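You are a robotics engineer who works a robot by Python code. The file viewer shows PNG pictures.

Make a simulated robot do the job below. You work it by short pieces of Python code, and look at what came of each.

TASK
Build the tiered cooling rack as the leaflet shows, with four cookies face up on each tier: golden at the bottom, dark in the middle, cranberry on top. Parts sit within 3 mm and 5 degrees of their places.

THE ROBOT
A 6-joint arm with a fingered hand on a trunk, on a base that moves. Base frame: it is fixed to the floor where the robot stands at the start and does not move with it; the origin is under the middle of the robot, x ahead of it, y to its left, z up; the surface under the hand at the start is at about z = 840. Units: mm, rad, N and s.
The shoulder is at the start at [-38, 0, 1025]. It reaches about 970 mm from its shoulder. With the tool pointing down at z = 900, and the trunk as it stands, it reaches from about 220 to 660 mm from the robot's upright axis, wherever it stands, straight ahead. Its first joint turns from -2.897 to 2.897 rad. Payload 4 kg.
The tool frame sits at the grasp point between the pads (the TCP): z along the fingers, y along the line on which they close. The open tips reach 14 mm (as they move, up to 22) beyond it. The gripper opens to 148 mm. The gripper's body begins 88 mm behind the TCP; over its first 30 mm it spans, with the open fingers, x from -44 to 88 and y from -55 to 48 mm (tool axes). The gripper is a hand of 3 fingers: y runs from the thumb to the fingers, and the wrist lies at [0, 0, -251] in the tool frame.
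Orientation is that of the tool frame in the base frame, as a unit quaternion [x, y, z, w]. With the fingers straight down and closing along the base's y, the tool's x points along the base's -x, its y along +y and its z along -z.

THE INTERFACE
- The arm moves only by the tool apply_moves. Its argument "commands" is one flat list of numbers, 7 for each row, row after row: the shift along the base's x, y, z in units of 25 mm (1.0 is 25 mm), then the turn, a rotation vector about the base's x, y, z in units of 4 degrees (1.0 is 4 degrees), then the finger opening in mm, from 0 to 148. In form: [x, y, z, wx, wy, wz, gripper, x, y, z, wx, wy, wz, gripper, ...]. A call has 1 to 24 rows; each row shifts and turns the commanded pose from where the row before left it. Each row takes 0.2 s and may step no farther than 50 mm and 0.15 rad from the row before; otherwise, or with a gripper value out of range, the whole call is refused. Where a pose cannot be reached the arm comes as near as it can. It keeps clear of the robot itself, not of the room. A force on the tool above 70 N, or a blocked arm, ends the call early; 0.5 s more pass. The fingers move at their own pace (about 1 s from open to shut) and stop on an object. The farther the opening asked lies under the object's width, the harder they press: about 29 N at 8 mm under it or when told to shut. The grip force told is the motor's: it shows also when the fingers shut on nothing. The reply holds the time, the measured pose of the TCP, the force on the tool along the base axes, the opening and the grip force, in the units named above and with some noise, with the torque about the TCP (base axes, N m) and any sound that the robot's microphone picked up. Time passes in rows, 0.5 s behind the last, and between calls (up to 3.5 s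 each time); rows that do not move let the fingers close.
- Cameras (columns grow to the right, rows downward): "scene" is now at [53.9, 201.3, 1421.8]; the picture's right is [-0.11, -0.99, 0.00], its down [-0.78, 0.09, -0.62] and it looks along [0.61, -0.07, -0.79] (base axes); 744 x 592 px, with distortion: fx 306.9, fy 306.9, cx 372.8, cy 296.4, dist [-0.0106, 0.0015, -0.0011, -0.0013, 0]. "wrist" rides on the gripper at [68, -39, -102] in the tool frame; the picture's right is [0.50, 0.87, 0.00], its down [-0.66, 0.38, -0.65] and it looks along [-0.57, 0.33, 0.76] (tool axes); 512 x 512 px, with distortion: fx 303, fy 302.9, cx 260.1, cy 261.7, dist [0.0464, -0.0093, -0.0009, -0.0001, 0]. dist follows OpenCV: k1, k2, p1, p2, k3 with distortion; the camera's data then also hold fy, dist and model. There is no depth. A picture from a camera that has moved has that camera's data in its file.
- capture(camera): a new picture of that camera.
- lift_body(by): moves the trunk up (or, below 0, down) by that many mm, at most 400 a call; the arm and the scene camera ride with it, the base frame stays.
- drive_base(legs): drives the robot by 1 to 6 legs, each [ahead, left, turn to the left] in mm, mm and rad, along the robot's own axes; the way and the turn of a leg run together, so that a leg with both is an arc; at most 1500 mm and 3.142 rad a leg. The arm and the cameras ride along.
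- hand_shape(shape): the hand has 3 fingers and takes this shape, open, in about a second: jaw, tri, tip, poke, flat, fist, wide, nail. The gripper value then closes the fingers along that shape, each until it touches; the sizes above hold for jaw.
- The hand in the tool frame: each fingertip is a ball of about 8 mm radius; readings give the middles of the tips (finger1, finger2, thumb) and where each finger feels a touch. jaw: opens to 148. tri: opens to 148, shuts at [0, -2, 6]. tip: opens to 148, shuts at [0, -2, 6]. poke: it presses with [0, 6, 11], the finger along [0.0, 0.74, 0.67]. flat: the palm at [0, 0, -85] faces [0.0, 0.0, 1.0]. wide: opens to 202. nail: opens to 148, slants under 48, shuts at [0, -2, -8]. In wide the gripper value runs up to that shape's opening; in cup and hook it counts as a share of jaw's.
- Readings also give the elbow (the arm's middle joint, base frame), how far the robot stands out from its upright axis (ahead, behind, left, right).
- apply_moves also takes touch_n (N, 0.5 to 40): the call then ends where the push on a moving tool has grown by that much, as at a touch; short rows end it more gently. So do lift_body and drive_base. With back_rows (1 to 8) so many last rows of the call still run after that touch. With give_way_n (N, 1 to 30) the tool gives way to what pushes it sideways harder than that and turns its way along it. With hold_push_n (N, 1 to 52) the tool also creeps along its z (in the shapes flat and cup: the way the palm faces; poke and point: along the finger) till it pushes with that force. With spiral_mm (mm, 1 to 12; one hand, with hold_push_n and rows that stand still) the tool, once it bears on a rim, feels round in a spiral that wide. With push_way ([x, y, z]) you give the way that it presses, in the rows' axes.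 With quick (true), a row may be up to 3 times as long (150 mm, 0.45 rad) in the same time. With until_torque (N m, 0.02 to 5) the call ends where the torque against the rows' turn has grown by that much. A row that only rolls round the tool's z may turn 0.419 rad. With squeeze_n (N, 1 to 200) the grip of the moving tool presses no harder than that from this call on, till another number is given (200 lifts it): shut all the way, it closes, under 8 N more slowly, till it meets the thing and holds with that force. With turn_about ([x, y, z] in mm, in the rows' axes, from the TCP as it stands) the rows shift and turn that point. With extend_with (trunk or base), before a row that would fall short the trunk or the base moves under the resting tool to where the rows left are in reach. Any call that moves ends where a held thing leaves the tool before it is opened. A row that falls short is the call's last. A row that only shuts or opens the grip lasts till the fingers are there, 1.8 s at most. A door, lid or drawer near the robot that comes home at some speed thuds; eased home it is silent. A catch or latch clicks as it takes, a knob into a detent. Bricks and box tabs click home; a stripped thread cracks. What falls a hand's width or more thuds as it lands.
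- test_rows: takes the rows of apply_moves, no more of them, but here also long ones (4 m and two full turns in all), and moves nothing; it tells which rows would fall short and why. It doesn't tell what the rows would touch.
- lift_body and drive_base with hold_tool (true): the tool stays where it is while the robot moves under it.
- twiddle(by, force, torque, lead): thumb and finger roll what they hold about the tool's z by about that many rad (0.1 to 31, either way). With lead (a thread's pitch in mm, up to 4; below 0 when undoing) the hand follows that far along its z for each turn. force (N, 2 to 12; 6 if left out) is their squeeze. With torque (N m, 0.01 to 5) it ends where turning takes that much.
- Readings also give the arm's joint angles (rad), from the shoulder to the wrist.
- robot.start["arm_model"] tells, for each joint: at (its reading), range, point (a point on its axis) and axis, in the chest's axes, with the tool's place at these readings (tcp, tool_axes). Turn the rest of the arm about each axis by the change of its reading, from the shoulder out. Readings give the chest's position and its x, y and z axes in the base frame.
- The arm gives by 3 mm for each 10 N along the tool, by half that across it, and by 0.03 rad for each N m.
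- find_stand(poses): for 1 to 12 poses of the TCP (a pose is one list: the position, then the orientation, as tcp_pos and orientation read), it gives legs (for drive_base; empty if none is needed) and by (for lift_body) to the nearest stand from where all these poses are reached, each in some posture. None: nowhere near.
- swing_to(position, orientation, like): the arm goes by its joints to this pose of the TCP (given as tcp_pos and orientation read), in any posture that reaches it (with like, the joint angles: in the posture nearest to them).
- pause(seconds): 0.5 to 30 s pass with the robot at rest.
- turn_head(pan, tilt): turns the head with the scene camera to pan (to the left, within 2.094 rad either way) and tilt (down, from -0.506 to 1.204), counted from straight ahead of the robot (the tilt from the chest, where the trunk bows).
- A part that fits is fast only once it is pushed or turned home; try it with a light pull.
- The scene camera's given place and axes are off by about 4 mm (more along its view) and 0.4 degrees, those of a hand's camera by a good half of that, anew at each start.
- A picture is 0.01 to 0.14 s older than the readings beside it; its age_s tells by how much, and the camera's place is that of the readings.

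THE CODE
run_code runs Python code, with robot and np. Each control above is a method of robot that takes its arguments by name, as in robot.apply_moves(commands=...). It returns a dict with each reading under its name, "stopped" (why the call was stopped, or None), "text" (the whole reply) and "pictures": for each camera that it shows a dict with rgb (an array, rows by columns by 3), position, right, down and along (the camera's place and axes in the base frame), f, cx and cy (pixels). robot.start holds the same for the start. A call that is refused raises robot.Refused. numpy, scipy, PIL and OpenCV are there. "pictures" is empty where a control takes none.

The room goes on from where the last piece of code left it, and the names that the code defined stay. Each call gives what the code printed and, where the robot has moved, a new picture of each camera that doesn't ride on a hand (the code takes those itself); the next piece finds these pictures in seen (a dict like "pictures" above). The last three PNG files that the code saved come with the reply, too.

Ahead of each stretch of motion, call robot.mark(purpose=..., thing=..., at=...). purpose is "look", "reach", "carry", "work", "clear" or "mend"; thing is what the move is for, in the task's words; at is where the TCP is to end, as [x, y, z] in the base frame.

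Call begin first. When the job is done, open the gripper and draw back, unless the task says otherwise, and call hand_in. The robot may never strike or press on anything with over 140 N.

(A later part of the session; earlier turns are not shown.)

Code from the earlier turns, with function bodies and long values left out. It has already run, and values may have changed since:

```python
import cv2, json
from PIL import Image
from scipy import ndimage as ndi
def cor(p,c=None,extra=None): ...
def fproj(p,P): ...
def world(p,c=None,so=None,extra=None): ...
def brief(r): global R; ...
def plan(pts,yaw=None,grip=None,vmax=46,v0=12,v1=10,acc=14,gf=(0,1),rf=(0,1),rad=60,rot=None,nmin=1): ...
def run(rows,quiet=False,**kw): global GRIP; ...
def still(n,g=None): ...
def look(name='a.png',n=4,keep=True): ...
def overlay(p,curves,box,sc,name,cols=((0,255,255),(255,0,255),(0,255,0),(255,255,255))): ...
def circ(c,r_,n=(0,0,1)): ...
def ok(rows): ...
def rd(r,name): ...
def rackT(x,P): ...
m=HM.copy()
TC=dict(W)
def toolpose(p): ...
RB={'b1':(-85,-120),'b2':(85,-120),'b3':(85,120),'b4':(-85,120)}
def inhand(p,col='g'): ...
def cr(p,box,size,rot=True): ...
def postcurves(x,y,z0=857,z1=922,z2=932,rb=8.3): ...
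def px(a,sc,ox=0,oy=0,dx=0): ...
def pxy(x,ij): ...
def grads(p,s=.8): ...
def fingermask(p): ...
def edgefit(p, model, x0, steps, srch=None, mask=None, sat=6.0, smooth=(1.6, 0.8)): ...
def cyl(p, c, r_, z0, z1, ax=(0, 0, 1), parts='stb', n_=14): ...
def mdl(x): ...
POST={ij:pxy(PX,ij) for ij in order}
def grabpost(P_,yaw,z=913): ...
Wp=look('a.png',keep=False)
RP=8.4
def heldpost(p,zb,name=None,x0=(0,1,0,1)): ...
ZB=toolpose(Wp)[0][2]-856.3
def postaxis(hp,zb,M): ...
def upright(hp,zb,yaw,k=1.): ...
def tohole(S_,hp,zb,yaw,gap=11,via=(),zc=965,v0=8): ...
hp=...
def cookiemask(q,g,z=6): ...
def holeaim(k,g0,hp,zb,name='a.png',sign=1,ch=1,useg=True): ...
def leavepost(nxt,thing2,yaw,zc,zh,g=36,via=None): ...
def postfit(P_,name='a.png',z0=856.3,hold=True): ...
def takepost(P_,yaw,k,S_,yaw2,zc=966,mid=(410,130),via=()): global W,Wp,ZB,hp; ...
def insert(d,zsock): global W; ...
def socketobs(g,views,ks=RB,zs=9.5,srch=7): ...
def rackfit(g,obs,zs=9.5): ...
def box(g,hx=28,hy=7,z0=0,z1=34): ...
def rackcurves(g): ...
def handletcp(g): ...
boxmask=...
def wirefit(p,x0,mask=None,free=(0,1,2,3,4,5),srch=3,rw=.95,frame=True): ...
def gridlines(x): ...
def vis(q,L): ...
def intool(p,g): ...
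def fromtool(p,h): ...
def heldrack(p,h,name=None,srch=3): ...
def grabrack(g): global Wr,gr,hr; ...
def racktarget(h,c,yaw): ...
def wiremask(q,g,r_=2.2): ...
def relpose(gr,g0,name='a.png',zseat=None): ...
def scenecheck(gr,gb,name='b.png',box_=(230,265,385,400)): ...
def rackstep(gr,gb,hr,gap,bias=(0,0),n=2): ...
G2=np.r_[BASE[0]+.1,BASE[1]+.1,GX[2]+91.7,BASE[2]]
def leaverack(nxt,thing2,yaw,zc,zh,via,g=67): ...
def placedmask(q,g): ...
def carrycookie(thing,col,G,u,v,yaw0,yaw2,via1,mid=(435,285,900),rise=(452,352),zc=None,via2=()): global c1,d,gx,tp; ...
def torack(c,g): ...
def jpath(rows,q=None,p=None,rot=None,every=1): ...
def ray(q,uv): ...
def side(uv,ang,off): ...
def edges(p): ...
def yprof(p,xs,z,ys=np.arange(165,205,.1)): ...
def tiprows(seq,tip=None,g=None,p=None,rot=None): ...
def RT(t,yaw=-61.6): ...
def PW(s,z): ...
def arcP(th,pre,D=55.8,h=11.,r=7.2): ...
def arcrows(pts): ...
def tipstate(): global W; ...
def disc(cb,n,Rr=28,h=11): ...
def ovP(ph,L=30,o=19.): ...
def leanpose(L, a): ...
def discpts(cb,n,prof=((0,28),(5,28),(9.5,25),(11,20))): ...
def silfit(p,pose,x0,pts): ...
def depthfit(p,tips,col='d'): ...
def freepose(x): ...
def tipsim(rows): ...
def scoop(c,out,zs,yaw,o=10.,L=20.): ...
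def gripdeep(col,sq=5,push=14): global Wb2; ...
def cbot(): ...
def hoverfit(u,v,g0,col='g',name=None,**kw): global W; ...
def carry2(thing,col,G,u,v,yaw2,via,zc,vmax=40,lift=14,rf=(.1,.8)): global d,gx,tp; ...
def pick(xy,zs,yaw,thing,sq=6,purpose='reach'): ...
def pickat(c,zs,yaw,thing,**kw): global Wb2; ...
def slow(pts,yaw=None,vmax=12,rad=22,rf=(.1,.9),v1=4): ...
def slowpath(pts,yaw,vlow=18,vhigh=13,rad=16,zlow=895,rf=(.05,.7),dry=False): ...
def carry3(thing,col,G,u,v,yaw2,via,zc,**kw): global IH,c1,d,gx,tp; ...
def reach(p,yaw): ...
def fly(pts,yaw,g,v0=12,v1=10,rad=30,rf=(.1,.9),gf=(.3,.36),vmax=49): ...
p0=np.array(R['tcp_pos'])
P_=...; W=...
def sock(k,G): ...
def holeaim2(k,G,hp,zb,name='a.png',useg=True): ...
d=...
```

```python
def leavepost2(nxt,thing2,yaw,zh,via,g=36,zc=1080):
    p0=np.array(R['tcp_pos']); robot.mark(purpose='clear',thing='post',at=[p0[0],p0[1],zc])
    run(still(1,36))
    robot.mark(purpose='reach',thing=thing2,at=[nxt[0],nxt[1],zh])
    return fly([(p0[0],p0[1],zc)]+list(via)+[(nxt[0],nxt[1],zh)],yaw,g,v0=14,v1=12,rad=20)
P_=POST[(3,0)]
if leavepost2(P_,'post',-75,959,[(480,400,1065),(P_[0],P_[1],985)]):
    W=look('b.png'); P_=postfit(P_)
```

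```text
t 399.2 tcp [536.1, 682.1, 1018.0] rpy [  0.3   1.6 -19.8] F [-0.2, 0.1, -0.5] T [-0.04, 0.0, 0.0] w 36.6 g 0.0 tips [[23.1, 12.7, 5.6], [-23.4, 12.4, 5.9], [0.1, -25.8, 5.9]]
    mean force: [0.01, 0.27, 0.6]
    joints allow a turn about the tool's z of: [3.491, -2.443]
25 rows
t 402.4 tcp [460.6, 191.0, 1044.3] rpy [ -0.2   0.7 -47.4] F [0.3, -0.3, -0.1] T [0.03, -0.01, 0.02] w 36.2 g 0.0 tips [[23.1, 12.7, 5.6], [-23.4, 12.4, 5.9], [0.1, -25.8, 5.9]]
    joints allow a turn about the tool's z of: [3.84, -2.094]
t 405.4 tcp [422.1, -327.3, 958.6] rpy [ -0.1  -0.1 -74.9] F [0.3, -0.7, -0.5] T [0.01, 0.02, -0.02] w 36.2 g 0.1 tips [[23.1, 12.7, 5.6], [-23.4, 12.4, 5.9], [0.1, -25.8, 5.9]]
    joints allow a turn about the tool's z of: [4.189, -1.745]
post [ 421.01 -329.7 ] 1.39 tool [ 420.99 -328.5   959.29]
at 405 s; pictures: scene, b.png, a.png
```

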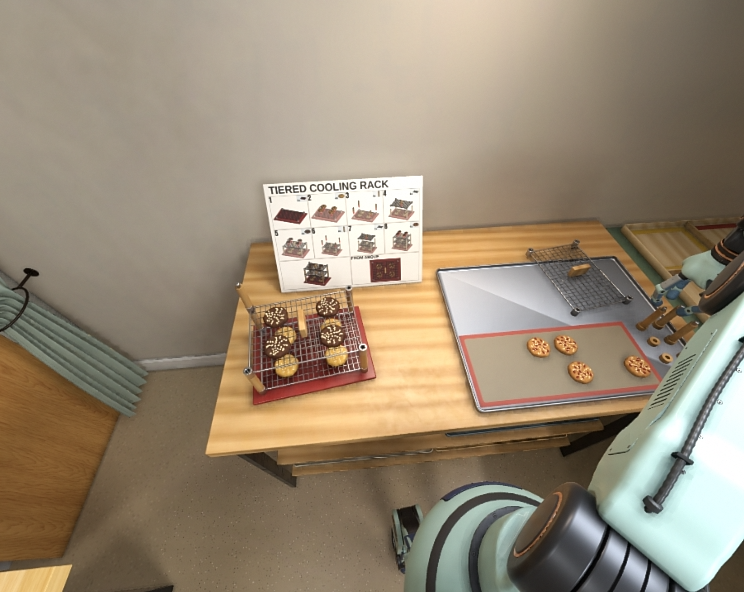

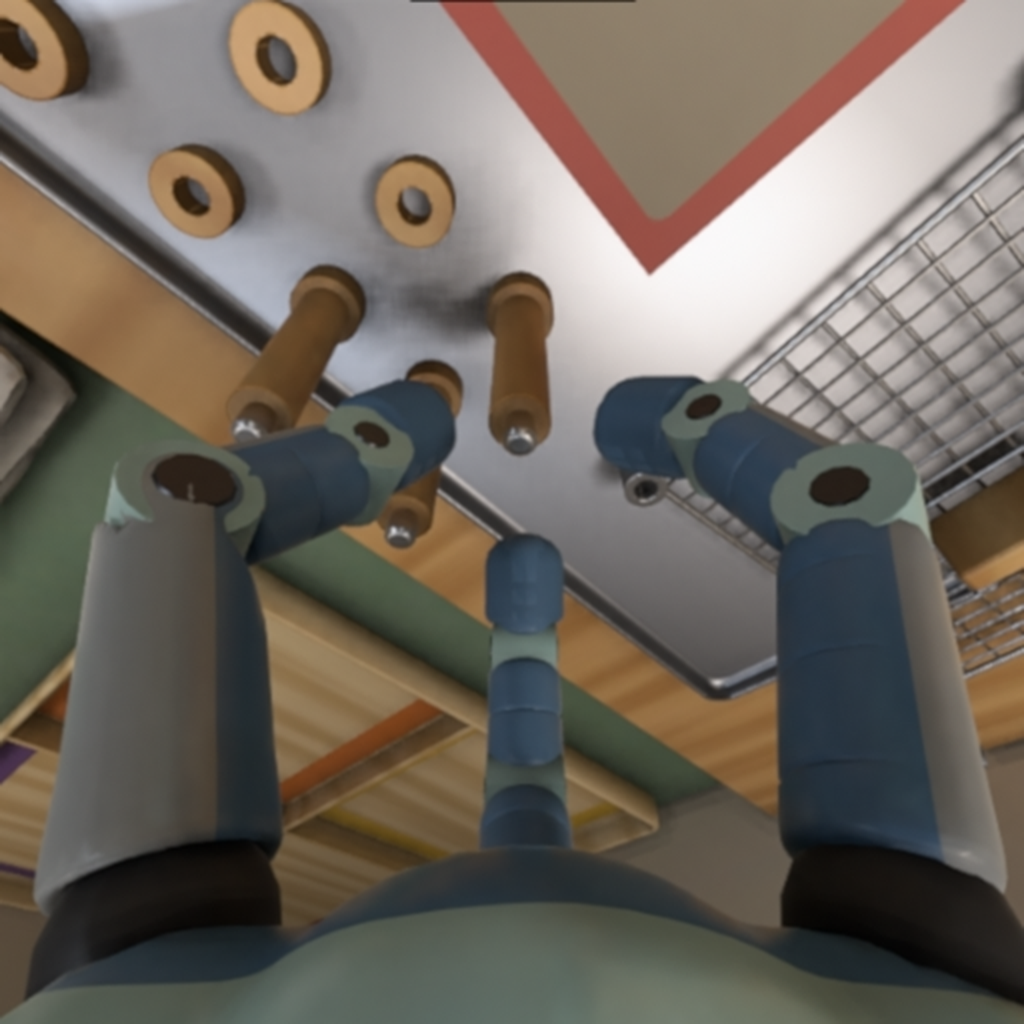

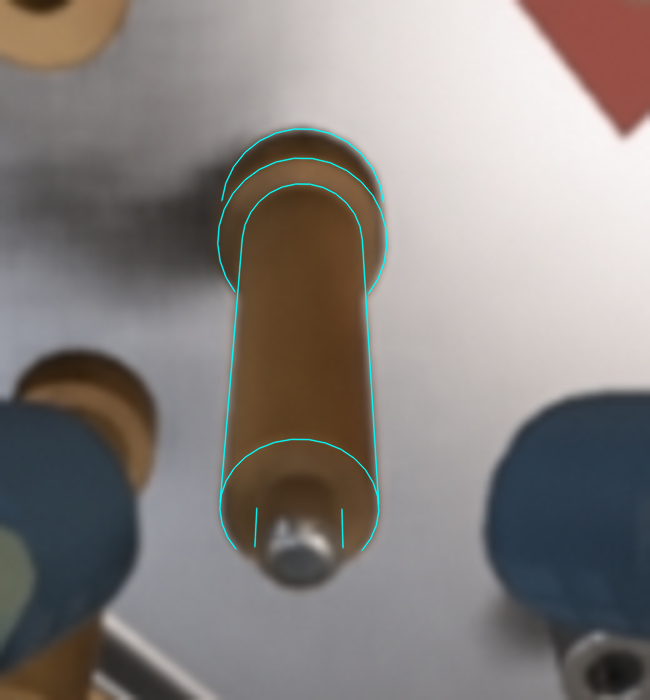

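```python
if takepost(P_,-75,'b4',sock('b4',G2),-75,zc=1066,mid=(410,130)):
    d,gx=holeaim2('b4',G2,hp,ZB); print(d)
```

```text
t 408.1 tcp [419.1, -327.4, 913.1] rpy [ -0.1  -0.2 -74.9] F [-1.3, -0.6, 0.0] T [0.01, 0.01, -0.01] w 11.3 g 19.9 tips [[11.4, 6.3, 5.5], [-13.1, 8.2, 4.3], [0.2, -11.0, 5.1]]
    mean force: [-0.11, -0.14, 0.42]
    touch: [[7.5, 4.3, 5.6], [-8.9, 4.6, 5.1], [-0.9, -6.1, 4.4]]
    joints allow a turn about the tool's z of: [4.189, -1.745]
ZB 57.062839164743764 [ 6.72 -1.01 -0.38  1.96] 1.19
at 408 s; pictures: scene
```

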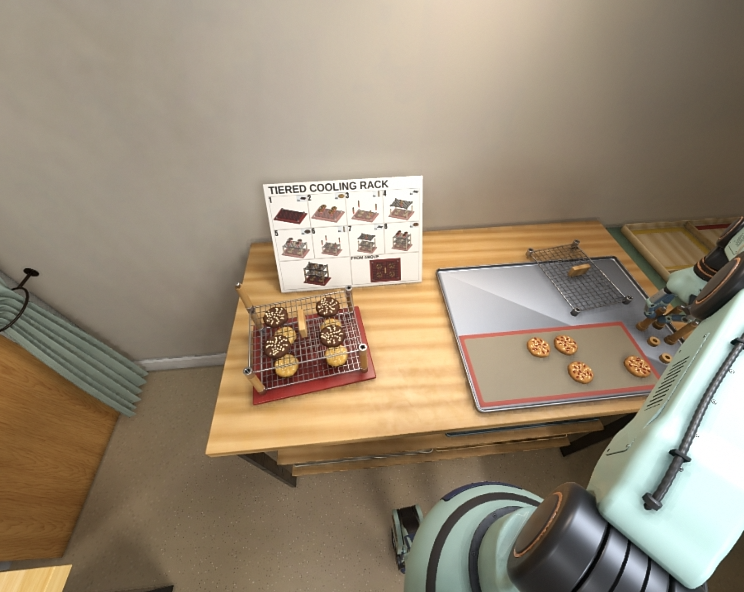

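```python
def carrypost(yaw,S_,yaw2,zc,mid,via=(),dy=90):
    global W,hp
    robot.mark(purpose='carry',thing='post',at=[S_[0],S_[1],S_[2]+ZB])
    p0=np.array(R['tcp_pos'])
    rows=plan([p0+[0,0,66],(p0[0]+5,p0[1]+dy,p0[2]+100 if dy<0 else p0[2]+70),(*mid,zc)],yaw=(yaw+yaw2)/2,v0=4,v1=14,vmax=36,acc=6,rad=18,rf=(.25,1))
    if len(rows)>24 or not ok(rows): print(len(rows)); return False
    run(rows)
    if R['stopped']: return False
    w=look(None,2,keep=False); hp,sc_=heldpost(w,ZB,None,(0,1.5,0,1.5)); print(hp,sc_)
    if np.abs(hp).max()>6: heldpost(w,ZB,'b.png',hp); return False
    if not tohole(S_,hp,ZB,yaw2,v0=14,zc=zc,via=via): return False
    W=look('c.png'); hp,sc_=heldpost(W,ZB,'b.png',hp); print(hp,sc_); return True
def takepost2(P_,yaw,S_,yaw2,zc,mid,via=()):
    global ZB,Wp
    tp,M=toolpose(W); tgt=np.array(R['tcp_pos'])[:2]+(P_-tp[:2]-(M@[-1.,2.,0])[:2])
    grabpost(tgt,yaw)
    Wp=look(None,3,keep=False); ZB=(toolpose(Wp)[0][2]+R['tcp_pos'][2])/2-856.2; print('ZB',ZB)
    if not 9<R['width']<17: return False
    return carrypost(yaw,S_,yaw2,zc,mid,via)
if carrypost(-75,sock('b4',G2),-75,1066,(410,130)):
    d,gx=holeaim2('b4',G2,hp,ZB); print(d)
```

```text
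t 412.4 tcp [410.7, 129.8, 1067.3] rpy [ -0.   -0.2 -74.9] F [0.4, 0.4, -0.5] T [0.04, 0.0, -0.03] w 11.3 g 20.4 tips [[11.4, 6.3, 5.5], [-13.4, 7.0, 4.5], [0.2, -11.0, 5.1]]
    touch: [[7.9, 4.7, 5.0], [-9.8, 5.3, 4.1], [-0.6, -6.6, 5.2]]
    joints allow a turn about the tool's z of: [3.491, -2.443]
[-1.93  2.58 -1.22  2.71] 1.89
19 rows
t 416.7 tcp [360.7, 668.8, 1042.0] rpy [  0.    0.7 -75. ] F [-0.3, 0.0, -0.9] T [-0.02, -0.02, 0.02] w 11.8 g 20.5 tips [[11.4, 6.3, 5.5], [-13.7, 7.8, 5.5], [-0.4, -10.8, 4.8]]
    touch: [[5.5, 6.4, 4.3], [-10.9, 5.3, 5.2], [-0.9, -4.5, 5.2]]
    joints allow a turn about the tool's z of: [2.269, -3.665]
[ 0.87  0.4  -1.77  4.02] 1.4
grid [461.42 555.14 956.17   6.24] 3.24 232 socket by grid [363.88 665.19 963.87] by ring [366.02 665.4 ] 2.23 29 pin [359.27 670.07 975.52] tilt [ 3.67 -2.04] tool [ 360.    668.06 1042.54]
[  6.04  -4.74 -11.65]
at 417 s; pictures: scene, c.png, b.png, a.png
```

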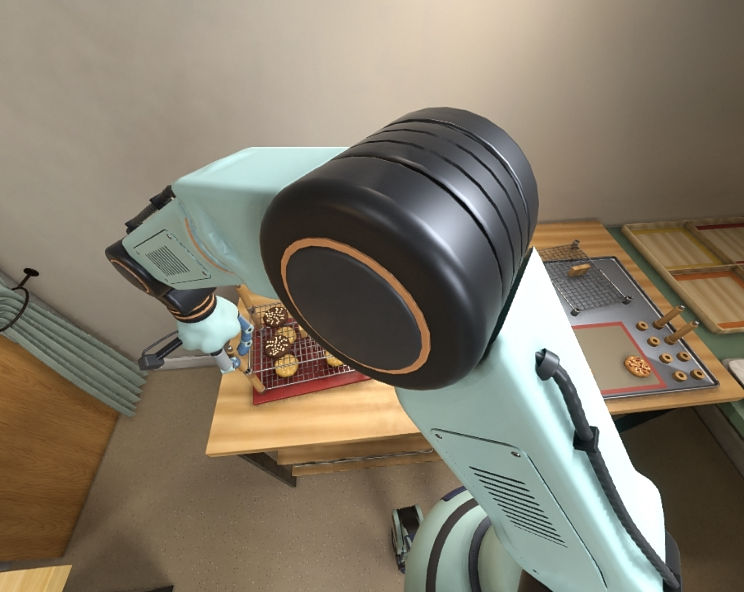

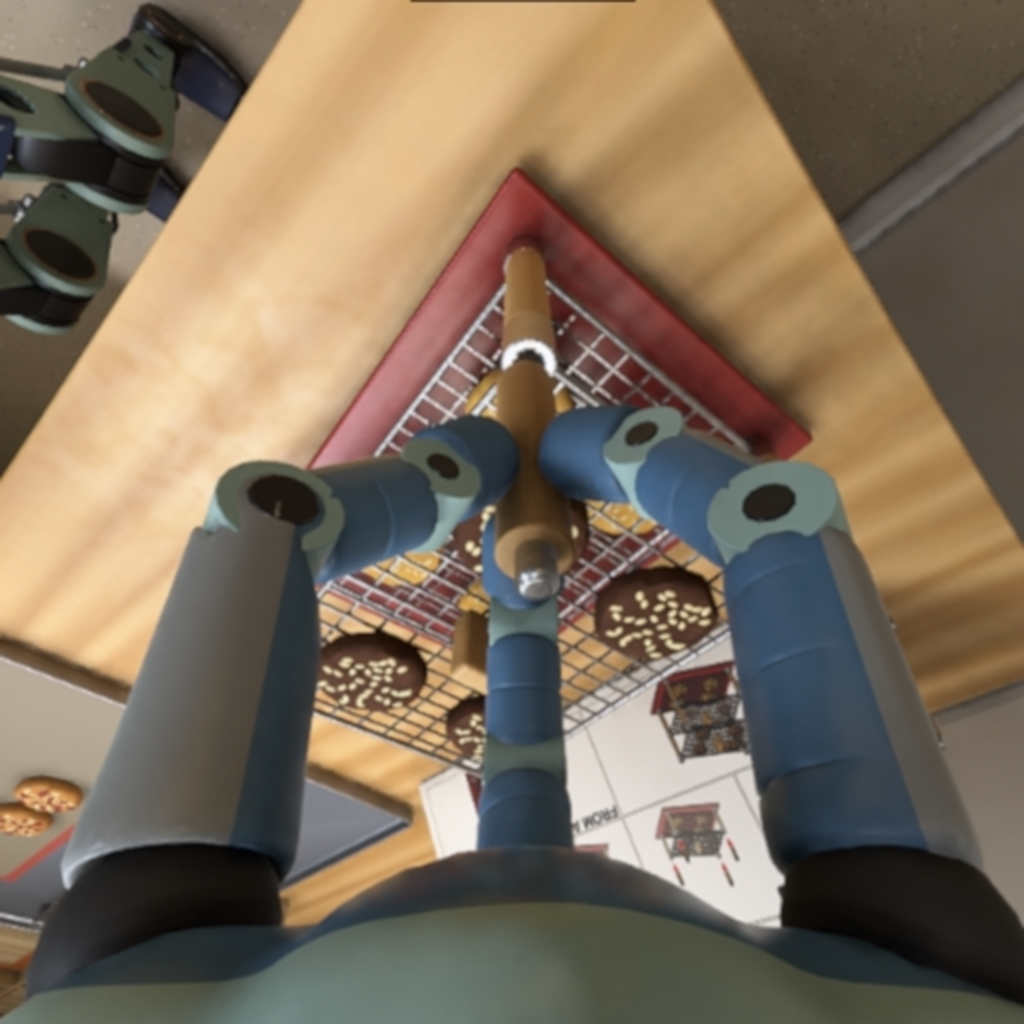

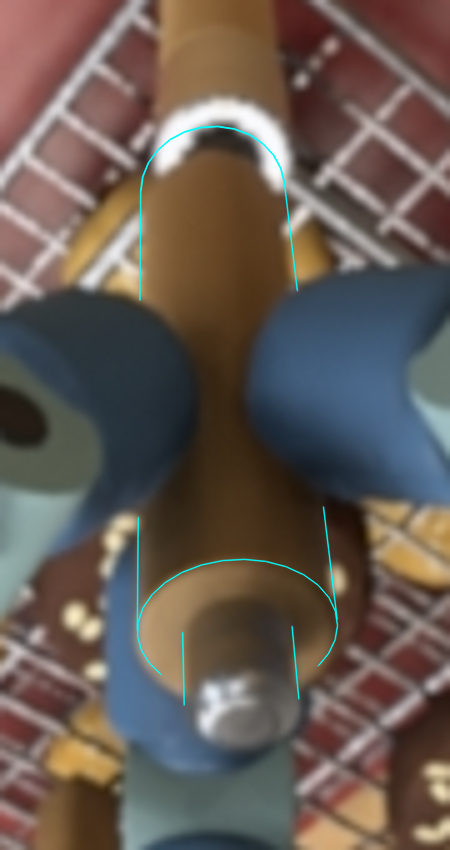

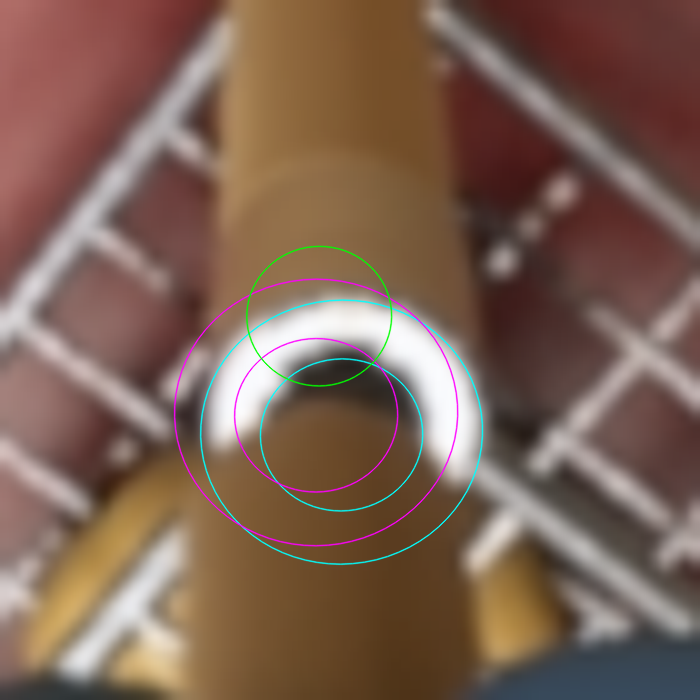

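```python
def heldpost2(p,zb,name=None,x0=(0,1,0,1)):
    q=cor(TC); q['rgb']=p['rgb']; fm=fingermask(p); fm[268:305,250:284]=False
    br=ndi.binary_dilation(p['rgb'].min(2)>190,iterations=2); br[230:]=False; fm=fm|br
    def mdl(x):
        b=np.array([x[0],x[1],zb]); t=np.array([x[2],x[3],zb-70]); ax=(t-b)/np.linalg.norm(t-b)
        return cyl(q,b,RP,0,70,ax,parts='b')*2+cyl(q,b,RP,0,22,ax,parts='s',n_=8)+cyl(q,b,RP,56,70,ax,parts='st',n_=6)+cyl(q,b,4.6,70,78,ax,parts='s',n_=5)
    best=edgefit(q,mdl,np.array(x0,float),[.4]*4,mask=fm,smooth=(.9,.7))
    if name: overlay(q,mdl(best[0]),(220,150,310,320),5,name,cols=((0,255,255),))
    return best[0],round(best[1],2)
hp,sc_=heldpost2(W,ZB,'b.png',(-1.93,2.58,-1.5,3.5)); print(hp,sc_)
d,gx=holeaim2('b4',G2,hp,ZB,useg=False); print(d)
```

```text
[-2.01  2.2  -1.91  4.09] 1.16
grid [462.2  556.82 954.37   6.24] 0 0 socket by grid [364.67 666.87 963.87] by ring [365.93 665.72] 2.28 67 pin [362.09 667.43 975.46] tilt [ 1.72 -0.23] tool [ 360.    668.06 1042.54]
[  3.42  -1.32 -11.59]
at 417 s; pictures: b.png, a.png
```

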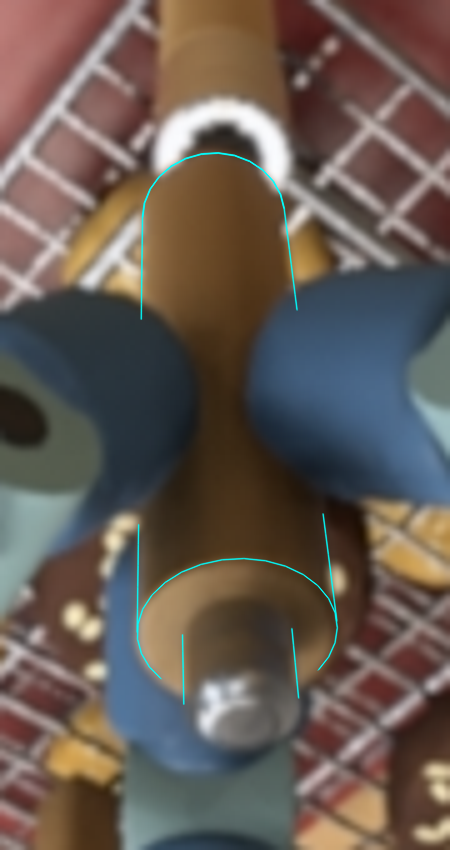

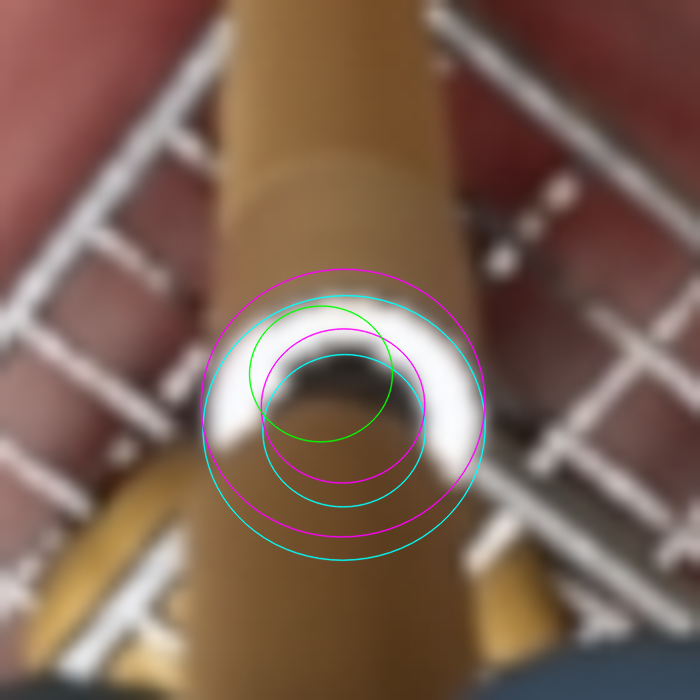

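```python
res=insert(np.array([3.4,-1.3]),G2[2]+9.5)
```

```text
t 419.8 tcp [362.9, 666.4, 1019.8] rpy [  0.    0.7 -75. ] F [-0.2, 0.4, 1.5] T [-0.03, 0.02, -0.03] w 12.2 g 20.2 tips [[10.9, 6.4, 5.0], [-13.7, 7.8, 5.5], [-0.4, -10.8, 4.8]]
    touch: [[6.1, 6.3, 4.9], [-10.4, 6.6, 4.5], [-0.9, -6.6, 5.0]]
    joints allow a turn about the tool's z of: [2.269, -3.665]
    stopped in row 13: the force on the tool changed by as much as was asked; the commanded pose now lies on the row's line, as far along as the tool got
above home by -1.1
at 420 s; pictures: scene, a.png
```

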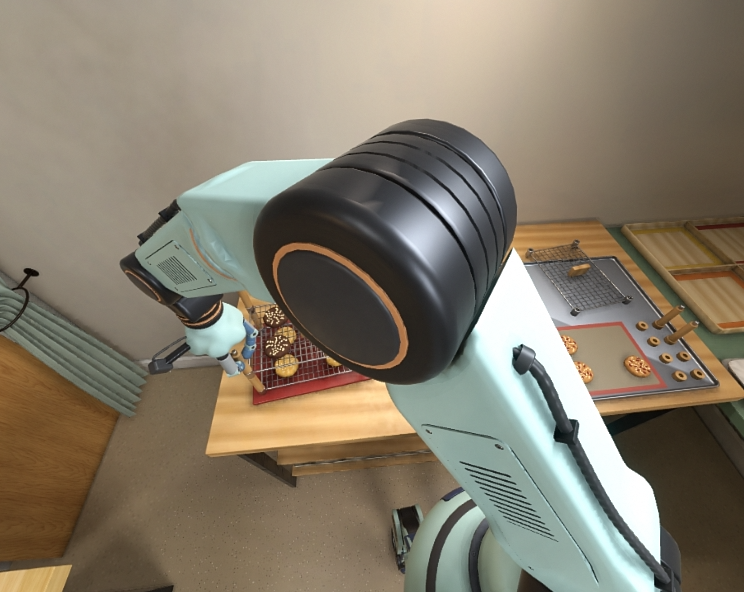

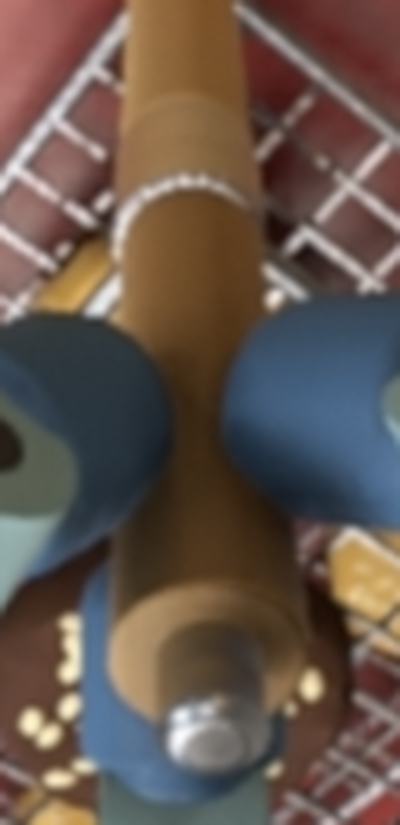

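```python
sh=np.array([11.,238.7])
def inreach(p,yaw): return reach(p,yaw).startswith('every')
out={}
for z,az,yaw in ((882,-31,-83.3),(935,-31,-83.3),(1065,45,-53.75),(1090,45,-53.75),(1106,45,-53.75)):
    lo,hi=660.,760.
    for _ in range(6):
        r_=(lo+hi)/2; p=(*(sh+r_*np.array([np.cos(np.radians(az)),np.sin(np.radians(az))])),z)
        if inreach(p,yaw): lo=r_
        else: hi=r_
    out[z]=lo; print(z,lo)
for y in (100,110,120,130,140,150):
    s_=np.array([11,y]); print(y,np.linalg.norm([622,-241.2]-s_).round(),np.linalg.norm([493,618]-s_).round())
```

```text
882 724.0625
935 724.0625
1065 710.0
1090 703.75
1106 699.0625
100 700.0 708.0
110 705.0 700.0
120 710.0 693.0
130 715.0 686.0
140 720.0 679.0
150 726.0 672.0
at 420 s; pictures: scene
```

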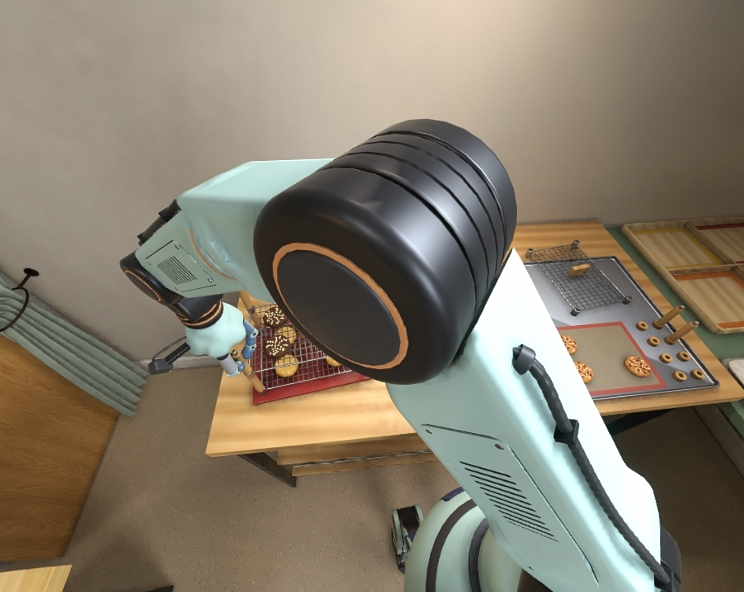

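```python
P_=POST[(2,1)]+[-.5,-2]
if leavepost2((P_[0],P_[1]+115.5),'post',-75,985,[(385,400,1065)]):
    robot.mark(purpose='reach',thing='post',at=[P_[0],P_[1],959])
    r=robot.drive_base(legs=[[0,-115.5,0]]); brief(r); STAND=3; print(rd(R,'robot x, y, heading'))
    if not R['stopped']:
        rows=plan([(P_[0],P_[1],959)],yaw=-75,v0=8,v1=6,vmax=14)
        if ok(rows):
            run(rows); W=look('b.png'); P_=postfit(P_)
```

```text
t 421.1 tcp [364.7, 667.3, 1020.2] rpy [  0.    0.7 -75. ] F [0.1, 0.8, -0.2] T [-0.04, 0.01, 0.02] w 36.9 g 0.0 tips [[22.8, 13.6, 5.3], [-22.8, 12.7, 5.5], [0.4, -26.0, 4.6]]
    mean force: [-0.09, 0.27, 0.54]
    joints allow a turn about the tool's z of: [2.269, -3.665]
23 rows
t 426.2 tcp [370.8, -260.8, 984.0] rpy [  0.3   0.4 -75.5] F [0.7, 0.4, 0.1] T [-0.01, -0.01, 0.02] w 37.0 g 0.1 tips [[22.8, 13.6, 5.3], [-21.8, 12.9, 5.8], [0.4, -26.0, 4.6]]
    joints allow a turn about the tool's z of: [4.189, -1.745]
t 428.0 tcp [371.1, -376.4, 985.3] rpy [  0.2  -0.  -75.6] F [-0.3, 0.7, 0.4] T [0.0, 0.02, -0.02] w 37.0 g 0.1 tips [[22.8, 13.6, 5.3], [-21.8, 12.9, 5.8], [0.4, -26.0, 4.6]]
[ 22.5 126.   -0. ]
t 428.8 tcp [372.0, -377.9, 957.4] rpy [  0.1   0.4 -75. ] F [0.9, 0.0, 0.0] T [-0.04, 0.02, -0.02] w 37.0 g 0.1 tips [[22.8, 13.6, 5.3], [-21.8, 12.9, 5.8], [0.4, -26.0, 4.6]]
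    joints allow a turn about the tool's z of: [4.189, -1.745]
post [ 371.08 -373.73] 1.3 tool [ 370.87 -376.29  957.69]
at 429 s; pictures: scene, b.png, a.png
```

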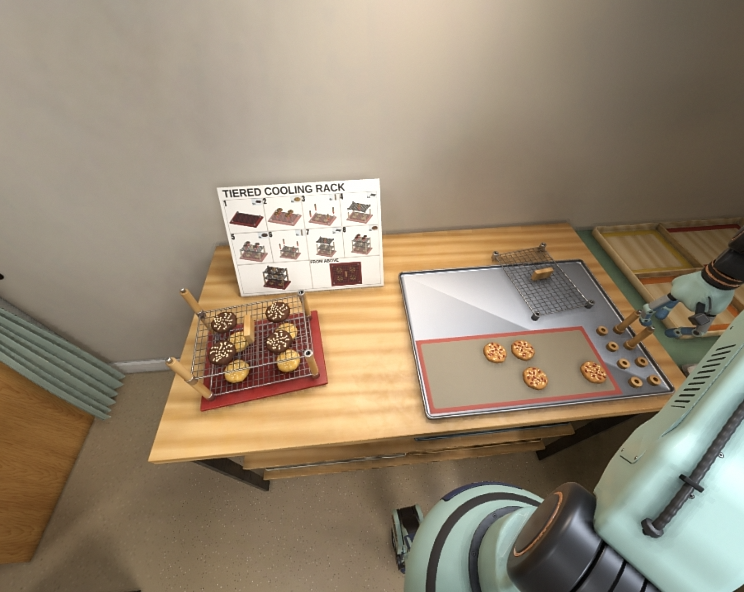

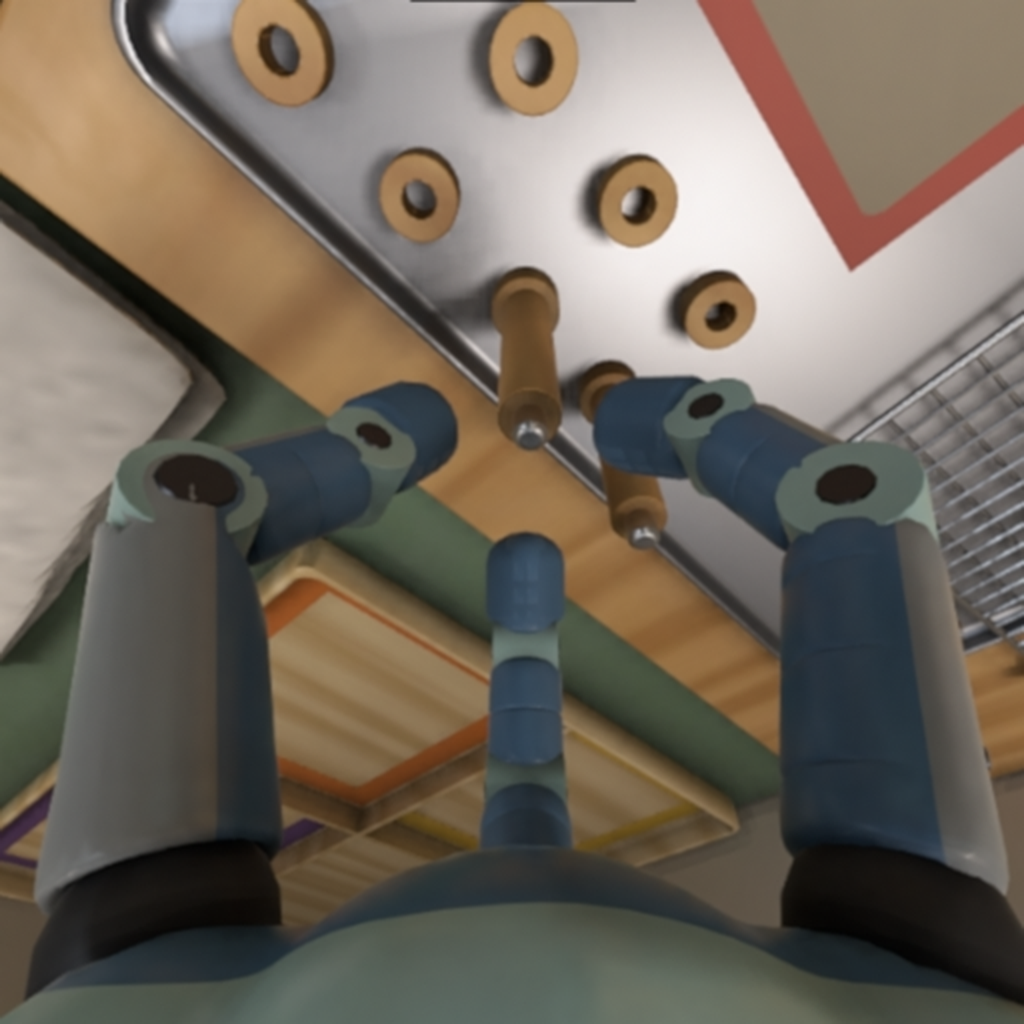

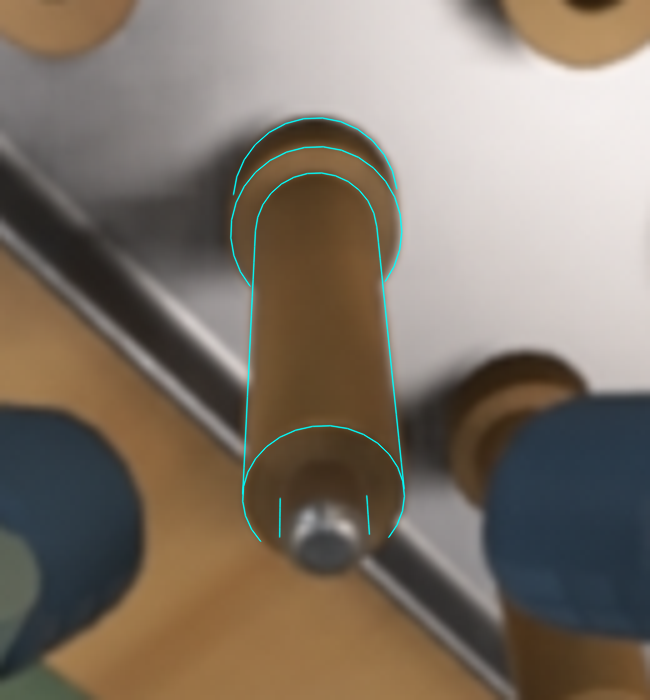

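```python
def carrypost(yaw,S_,yaw2,zc,mid,via=(),dy=90):
    global W,hp
    robot.mark(purpose='carry',thing='post',at=[S_[0],S_[1],S_[2]+ZB])
    p0=np.array(R['tcp_pos'])
    rows=plan([p0+[0,0,66],(p0[0]+5,p0[1]+dy,p0[2]+70),(*mid,zc)],yaw=(yaw+yaw2)/2,v0=4,v1=14,vmax=36,acc=6,rad=18,rf=(.25,1))
    if len(rows)>24 or not ok(rows): print(len(rows)); return False
    run(rows)
    if R['stopped']: return False
    w=look(None,2,keep=False); hp,sc_=heldpost(w,ZB,None,(0,1.5,0,1.5)); print(hp,sc_)
    if np.abs(hp).max()>6: heldpost(w,ZB,'b.png',hp); return False
    if not tohole(S_,hp,ZB,yaw2,v0=14,zc=zc,via=via): return False
    W=look('c.png'); hp,sc_=heldpost2(W,ZB,'b.png',hp); print(hp,sc_); return True
if takepost2(P_,-75,sock('b2',G2),-60,1054,(470,110)):
    d,gx=holeaim2('b2',G2,hp,ZB); print(d)
```

```text
t 431.7 tcp [368.3, -375.2, 914.0] rpy [  0.1  -0.1 -75. ] F [0.6, -0.7, 0.7] T [0.02, -0.01, 0.0] w 13.4 g 20.4 tips [[12.0, 6.1, 5.5], [-12.8, 6.5, 5.1], [0.7, -12.5, 4.1]]
    mean force: [0.22, -0.2, 0.33]
    touch: [[7.0, 3.4, 4.6], [-8.2, 5.9, 4.9], [-0.9, -6.8, 4.9]]
    joints allow a turn about the tool's z of: [4.189, -1.745]
ZB 57.15050458241285
t 436.2 tcp [472.7, 110.0, 1054.9] rpy [ -0.2  -0.1 -67.6] F [0.2, -0.4, -0.7] T [-0.07, 0.01, 0.02] w 13.5 g 19.9 tips [[10.8, 6.9, 5.2], [-12.3, 8.5, 4.1], [0.7, -12.5, 4.1]]
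    touch: [[6.0, 4.2, 5.1], [-9.1, 4.9, 4.8], [-0.7, -6.9, 5.0]]
    joints allow a turn about the tool's z of: [3.316, -2.443]
[-1.3   1.1  -0.7   1.99] 1.86
13 rows
t 439.1 tcp [556.0, 446.1, 1042.9] rpy [  0.7   0.7 -60.2] F [-0.6, -0.2, -1.1] T [-0.02, 0.01, -0.02] w 13.3 g 20.3 tips [[10.8, 6.9, 5.2], [-13.0, 6.9, 4.3], [0.7, -12.5, 4.1]]
    touch: [[5.8, 4.5, 5.1], [-9.2, 4.8, 4.7], [-1.0, -7.8, 4.3]]
    joints allow a turn about the tool's z of: [2.967, -2.967]
[-1.2   1.12 -1.1   2.15] 1.57
grid [463.14 555.84 954.63   6.24] 6.64 83 socket by grid [560.67 445.79 963.87] by ring [561.07 445.56] 1.98 75 pin [558.85 446.77 975.72] tilt [ 0.4  -0.33] tool [ 557.06  446.37 1042.86]
[  2.09  -1.13 -11.85]
at 439 s; pictures: scene, c.png, b.png, a.png
```

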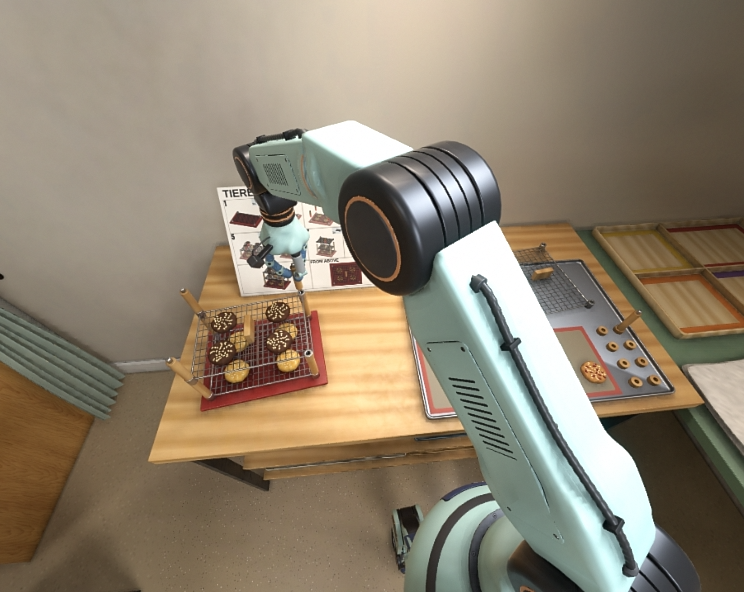

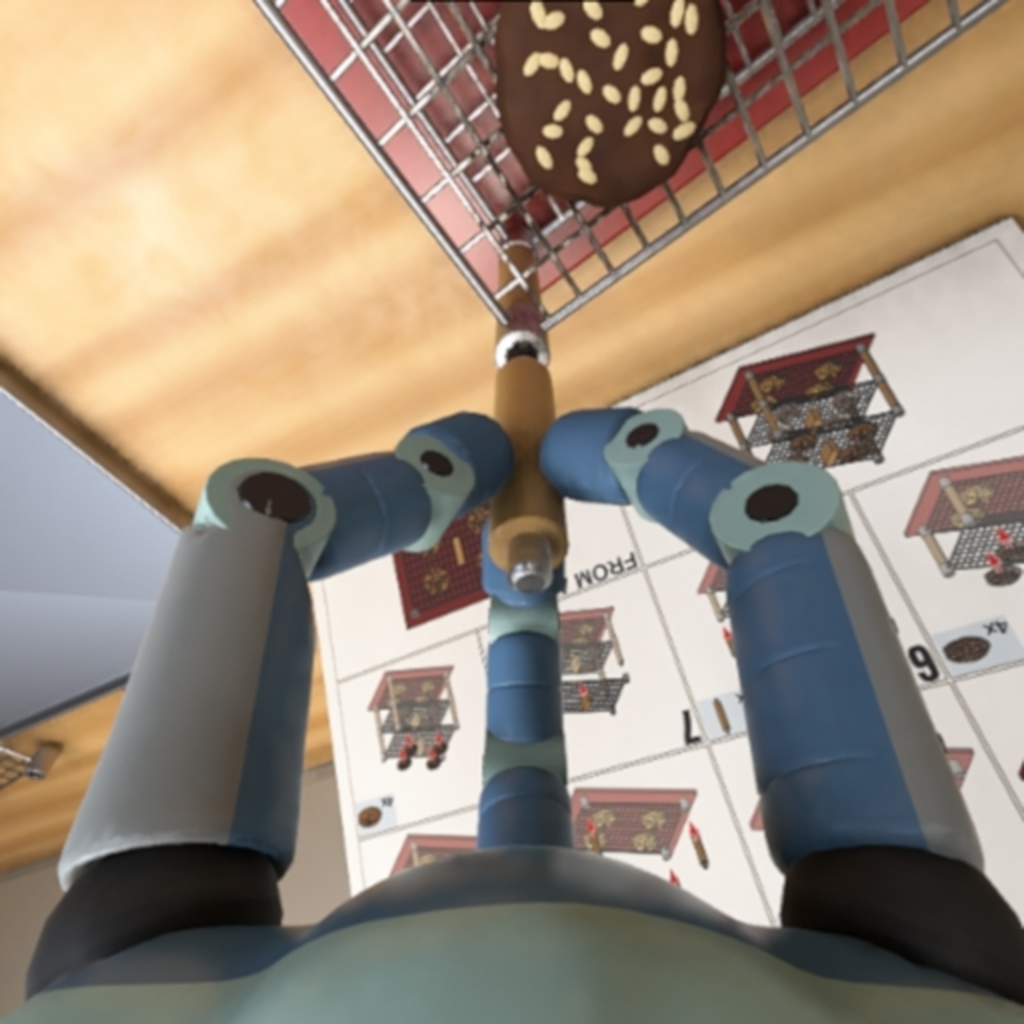

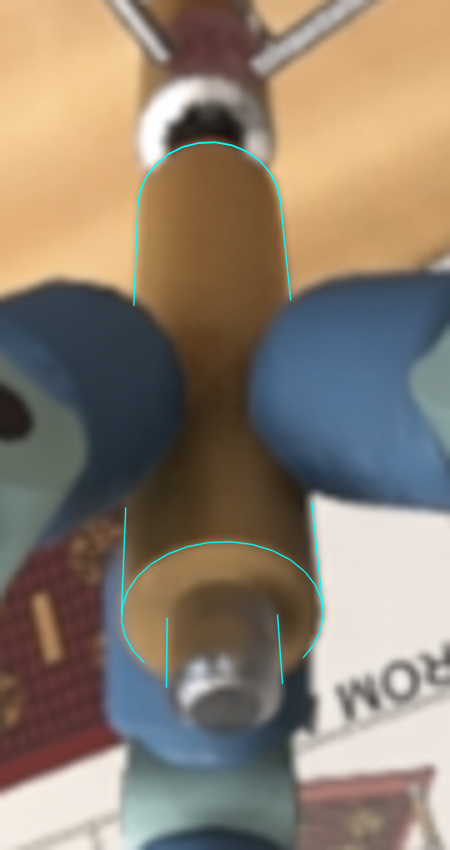

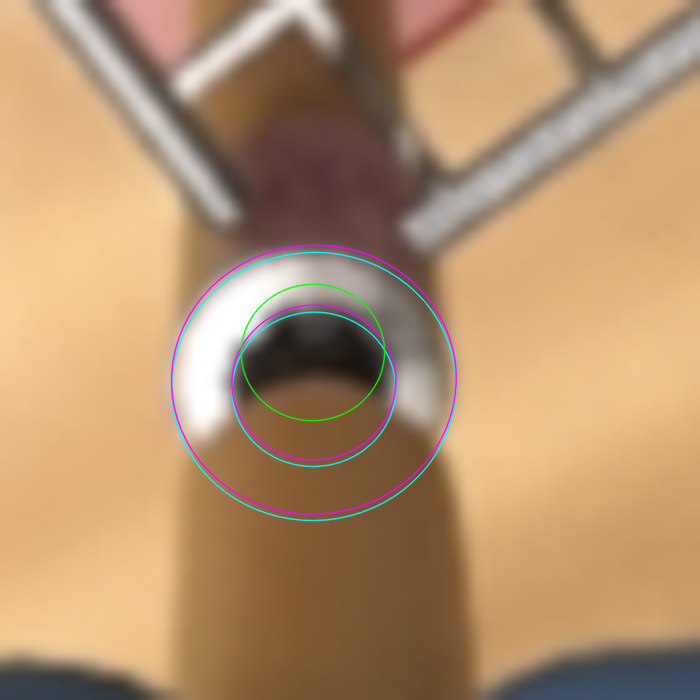

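```python
res=insert(d[:2]*.85,G2[2]+9.5)
Image.open('a.png').save('c.png')
if res<1.5:
    P_=POST[(3,1)]+[-.8,.3]
    if leavepost2(P_,'post',-75,959,[(540,350,1075),(P_[0],P_[1],985)]):
        W=look('b.png'); P_=postfit(P_)
```

```text
t 442.0 tcp [556.9, 445.2, 1022.4] rpy [  0.8   0.5 -59.7] F [-0.1, 1.2, 2.0] T [0.0, 0.0, 0.02] w 13.2 g 19.7 tips [[10.8, 6.9, 5.2], [-13.0, 6.9, 4.3], [0.7, -12.5, 4.1]]
    touch: [[6.2, 4.4, 5.1], [-9.1, 4.5, 5.7], [-1.6, -6.3, 5.1]]
    joints allow a turn about the tool's z of: [2.967, -2.967]
    stopped in row 11: the force on the tool changed by as much as was asked; the commanded pose now lies on the row's line, as far along as the tool got
above home by 0.5
t 443.1 tcp [557.0, 445.1, 1021.9] rpy [  0.7   0.4 -59.7] F [-0.2, 0.0, -1.0] T [0.01, 0.02, 0.0] w 37.9 g 0.1 tips [[22.0, 14.1, 5.5], [-21.9, 12.9, 6.0], [0.1, -26.3, 5.0]]
    mean force: [-0.07, 0.24, 1.14]
    joints allow a turn about the tool's z of: [2.967, -2.967]
21 rows
t 447.7 tcp [419.3, -373.8, 958.4] rpy [  0.1   0.2 -74.9] F [-0.3, -0.4, -0.1] T [0.01, 0.01, 0.02] w 38.1 g 0.0 tips [[22.0, 14.1, 5.5], [-21.9, 12.9, 6.0], [0.1, -26.3, 5.0]]
    joints allow a turn about the tool's z of: [4.189, -1.745]
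post [ 419.05 -376.46] 1.3 tool [ 418.57 -374.58  957.64]
at 448 s; pictures: scene, c.png, b.png, a.png
```

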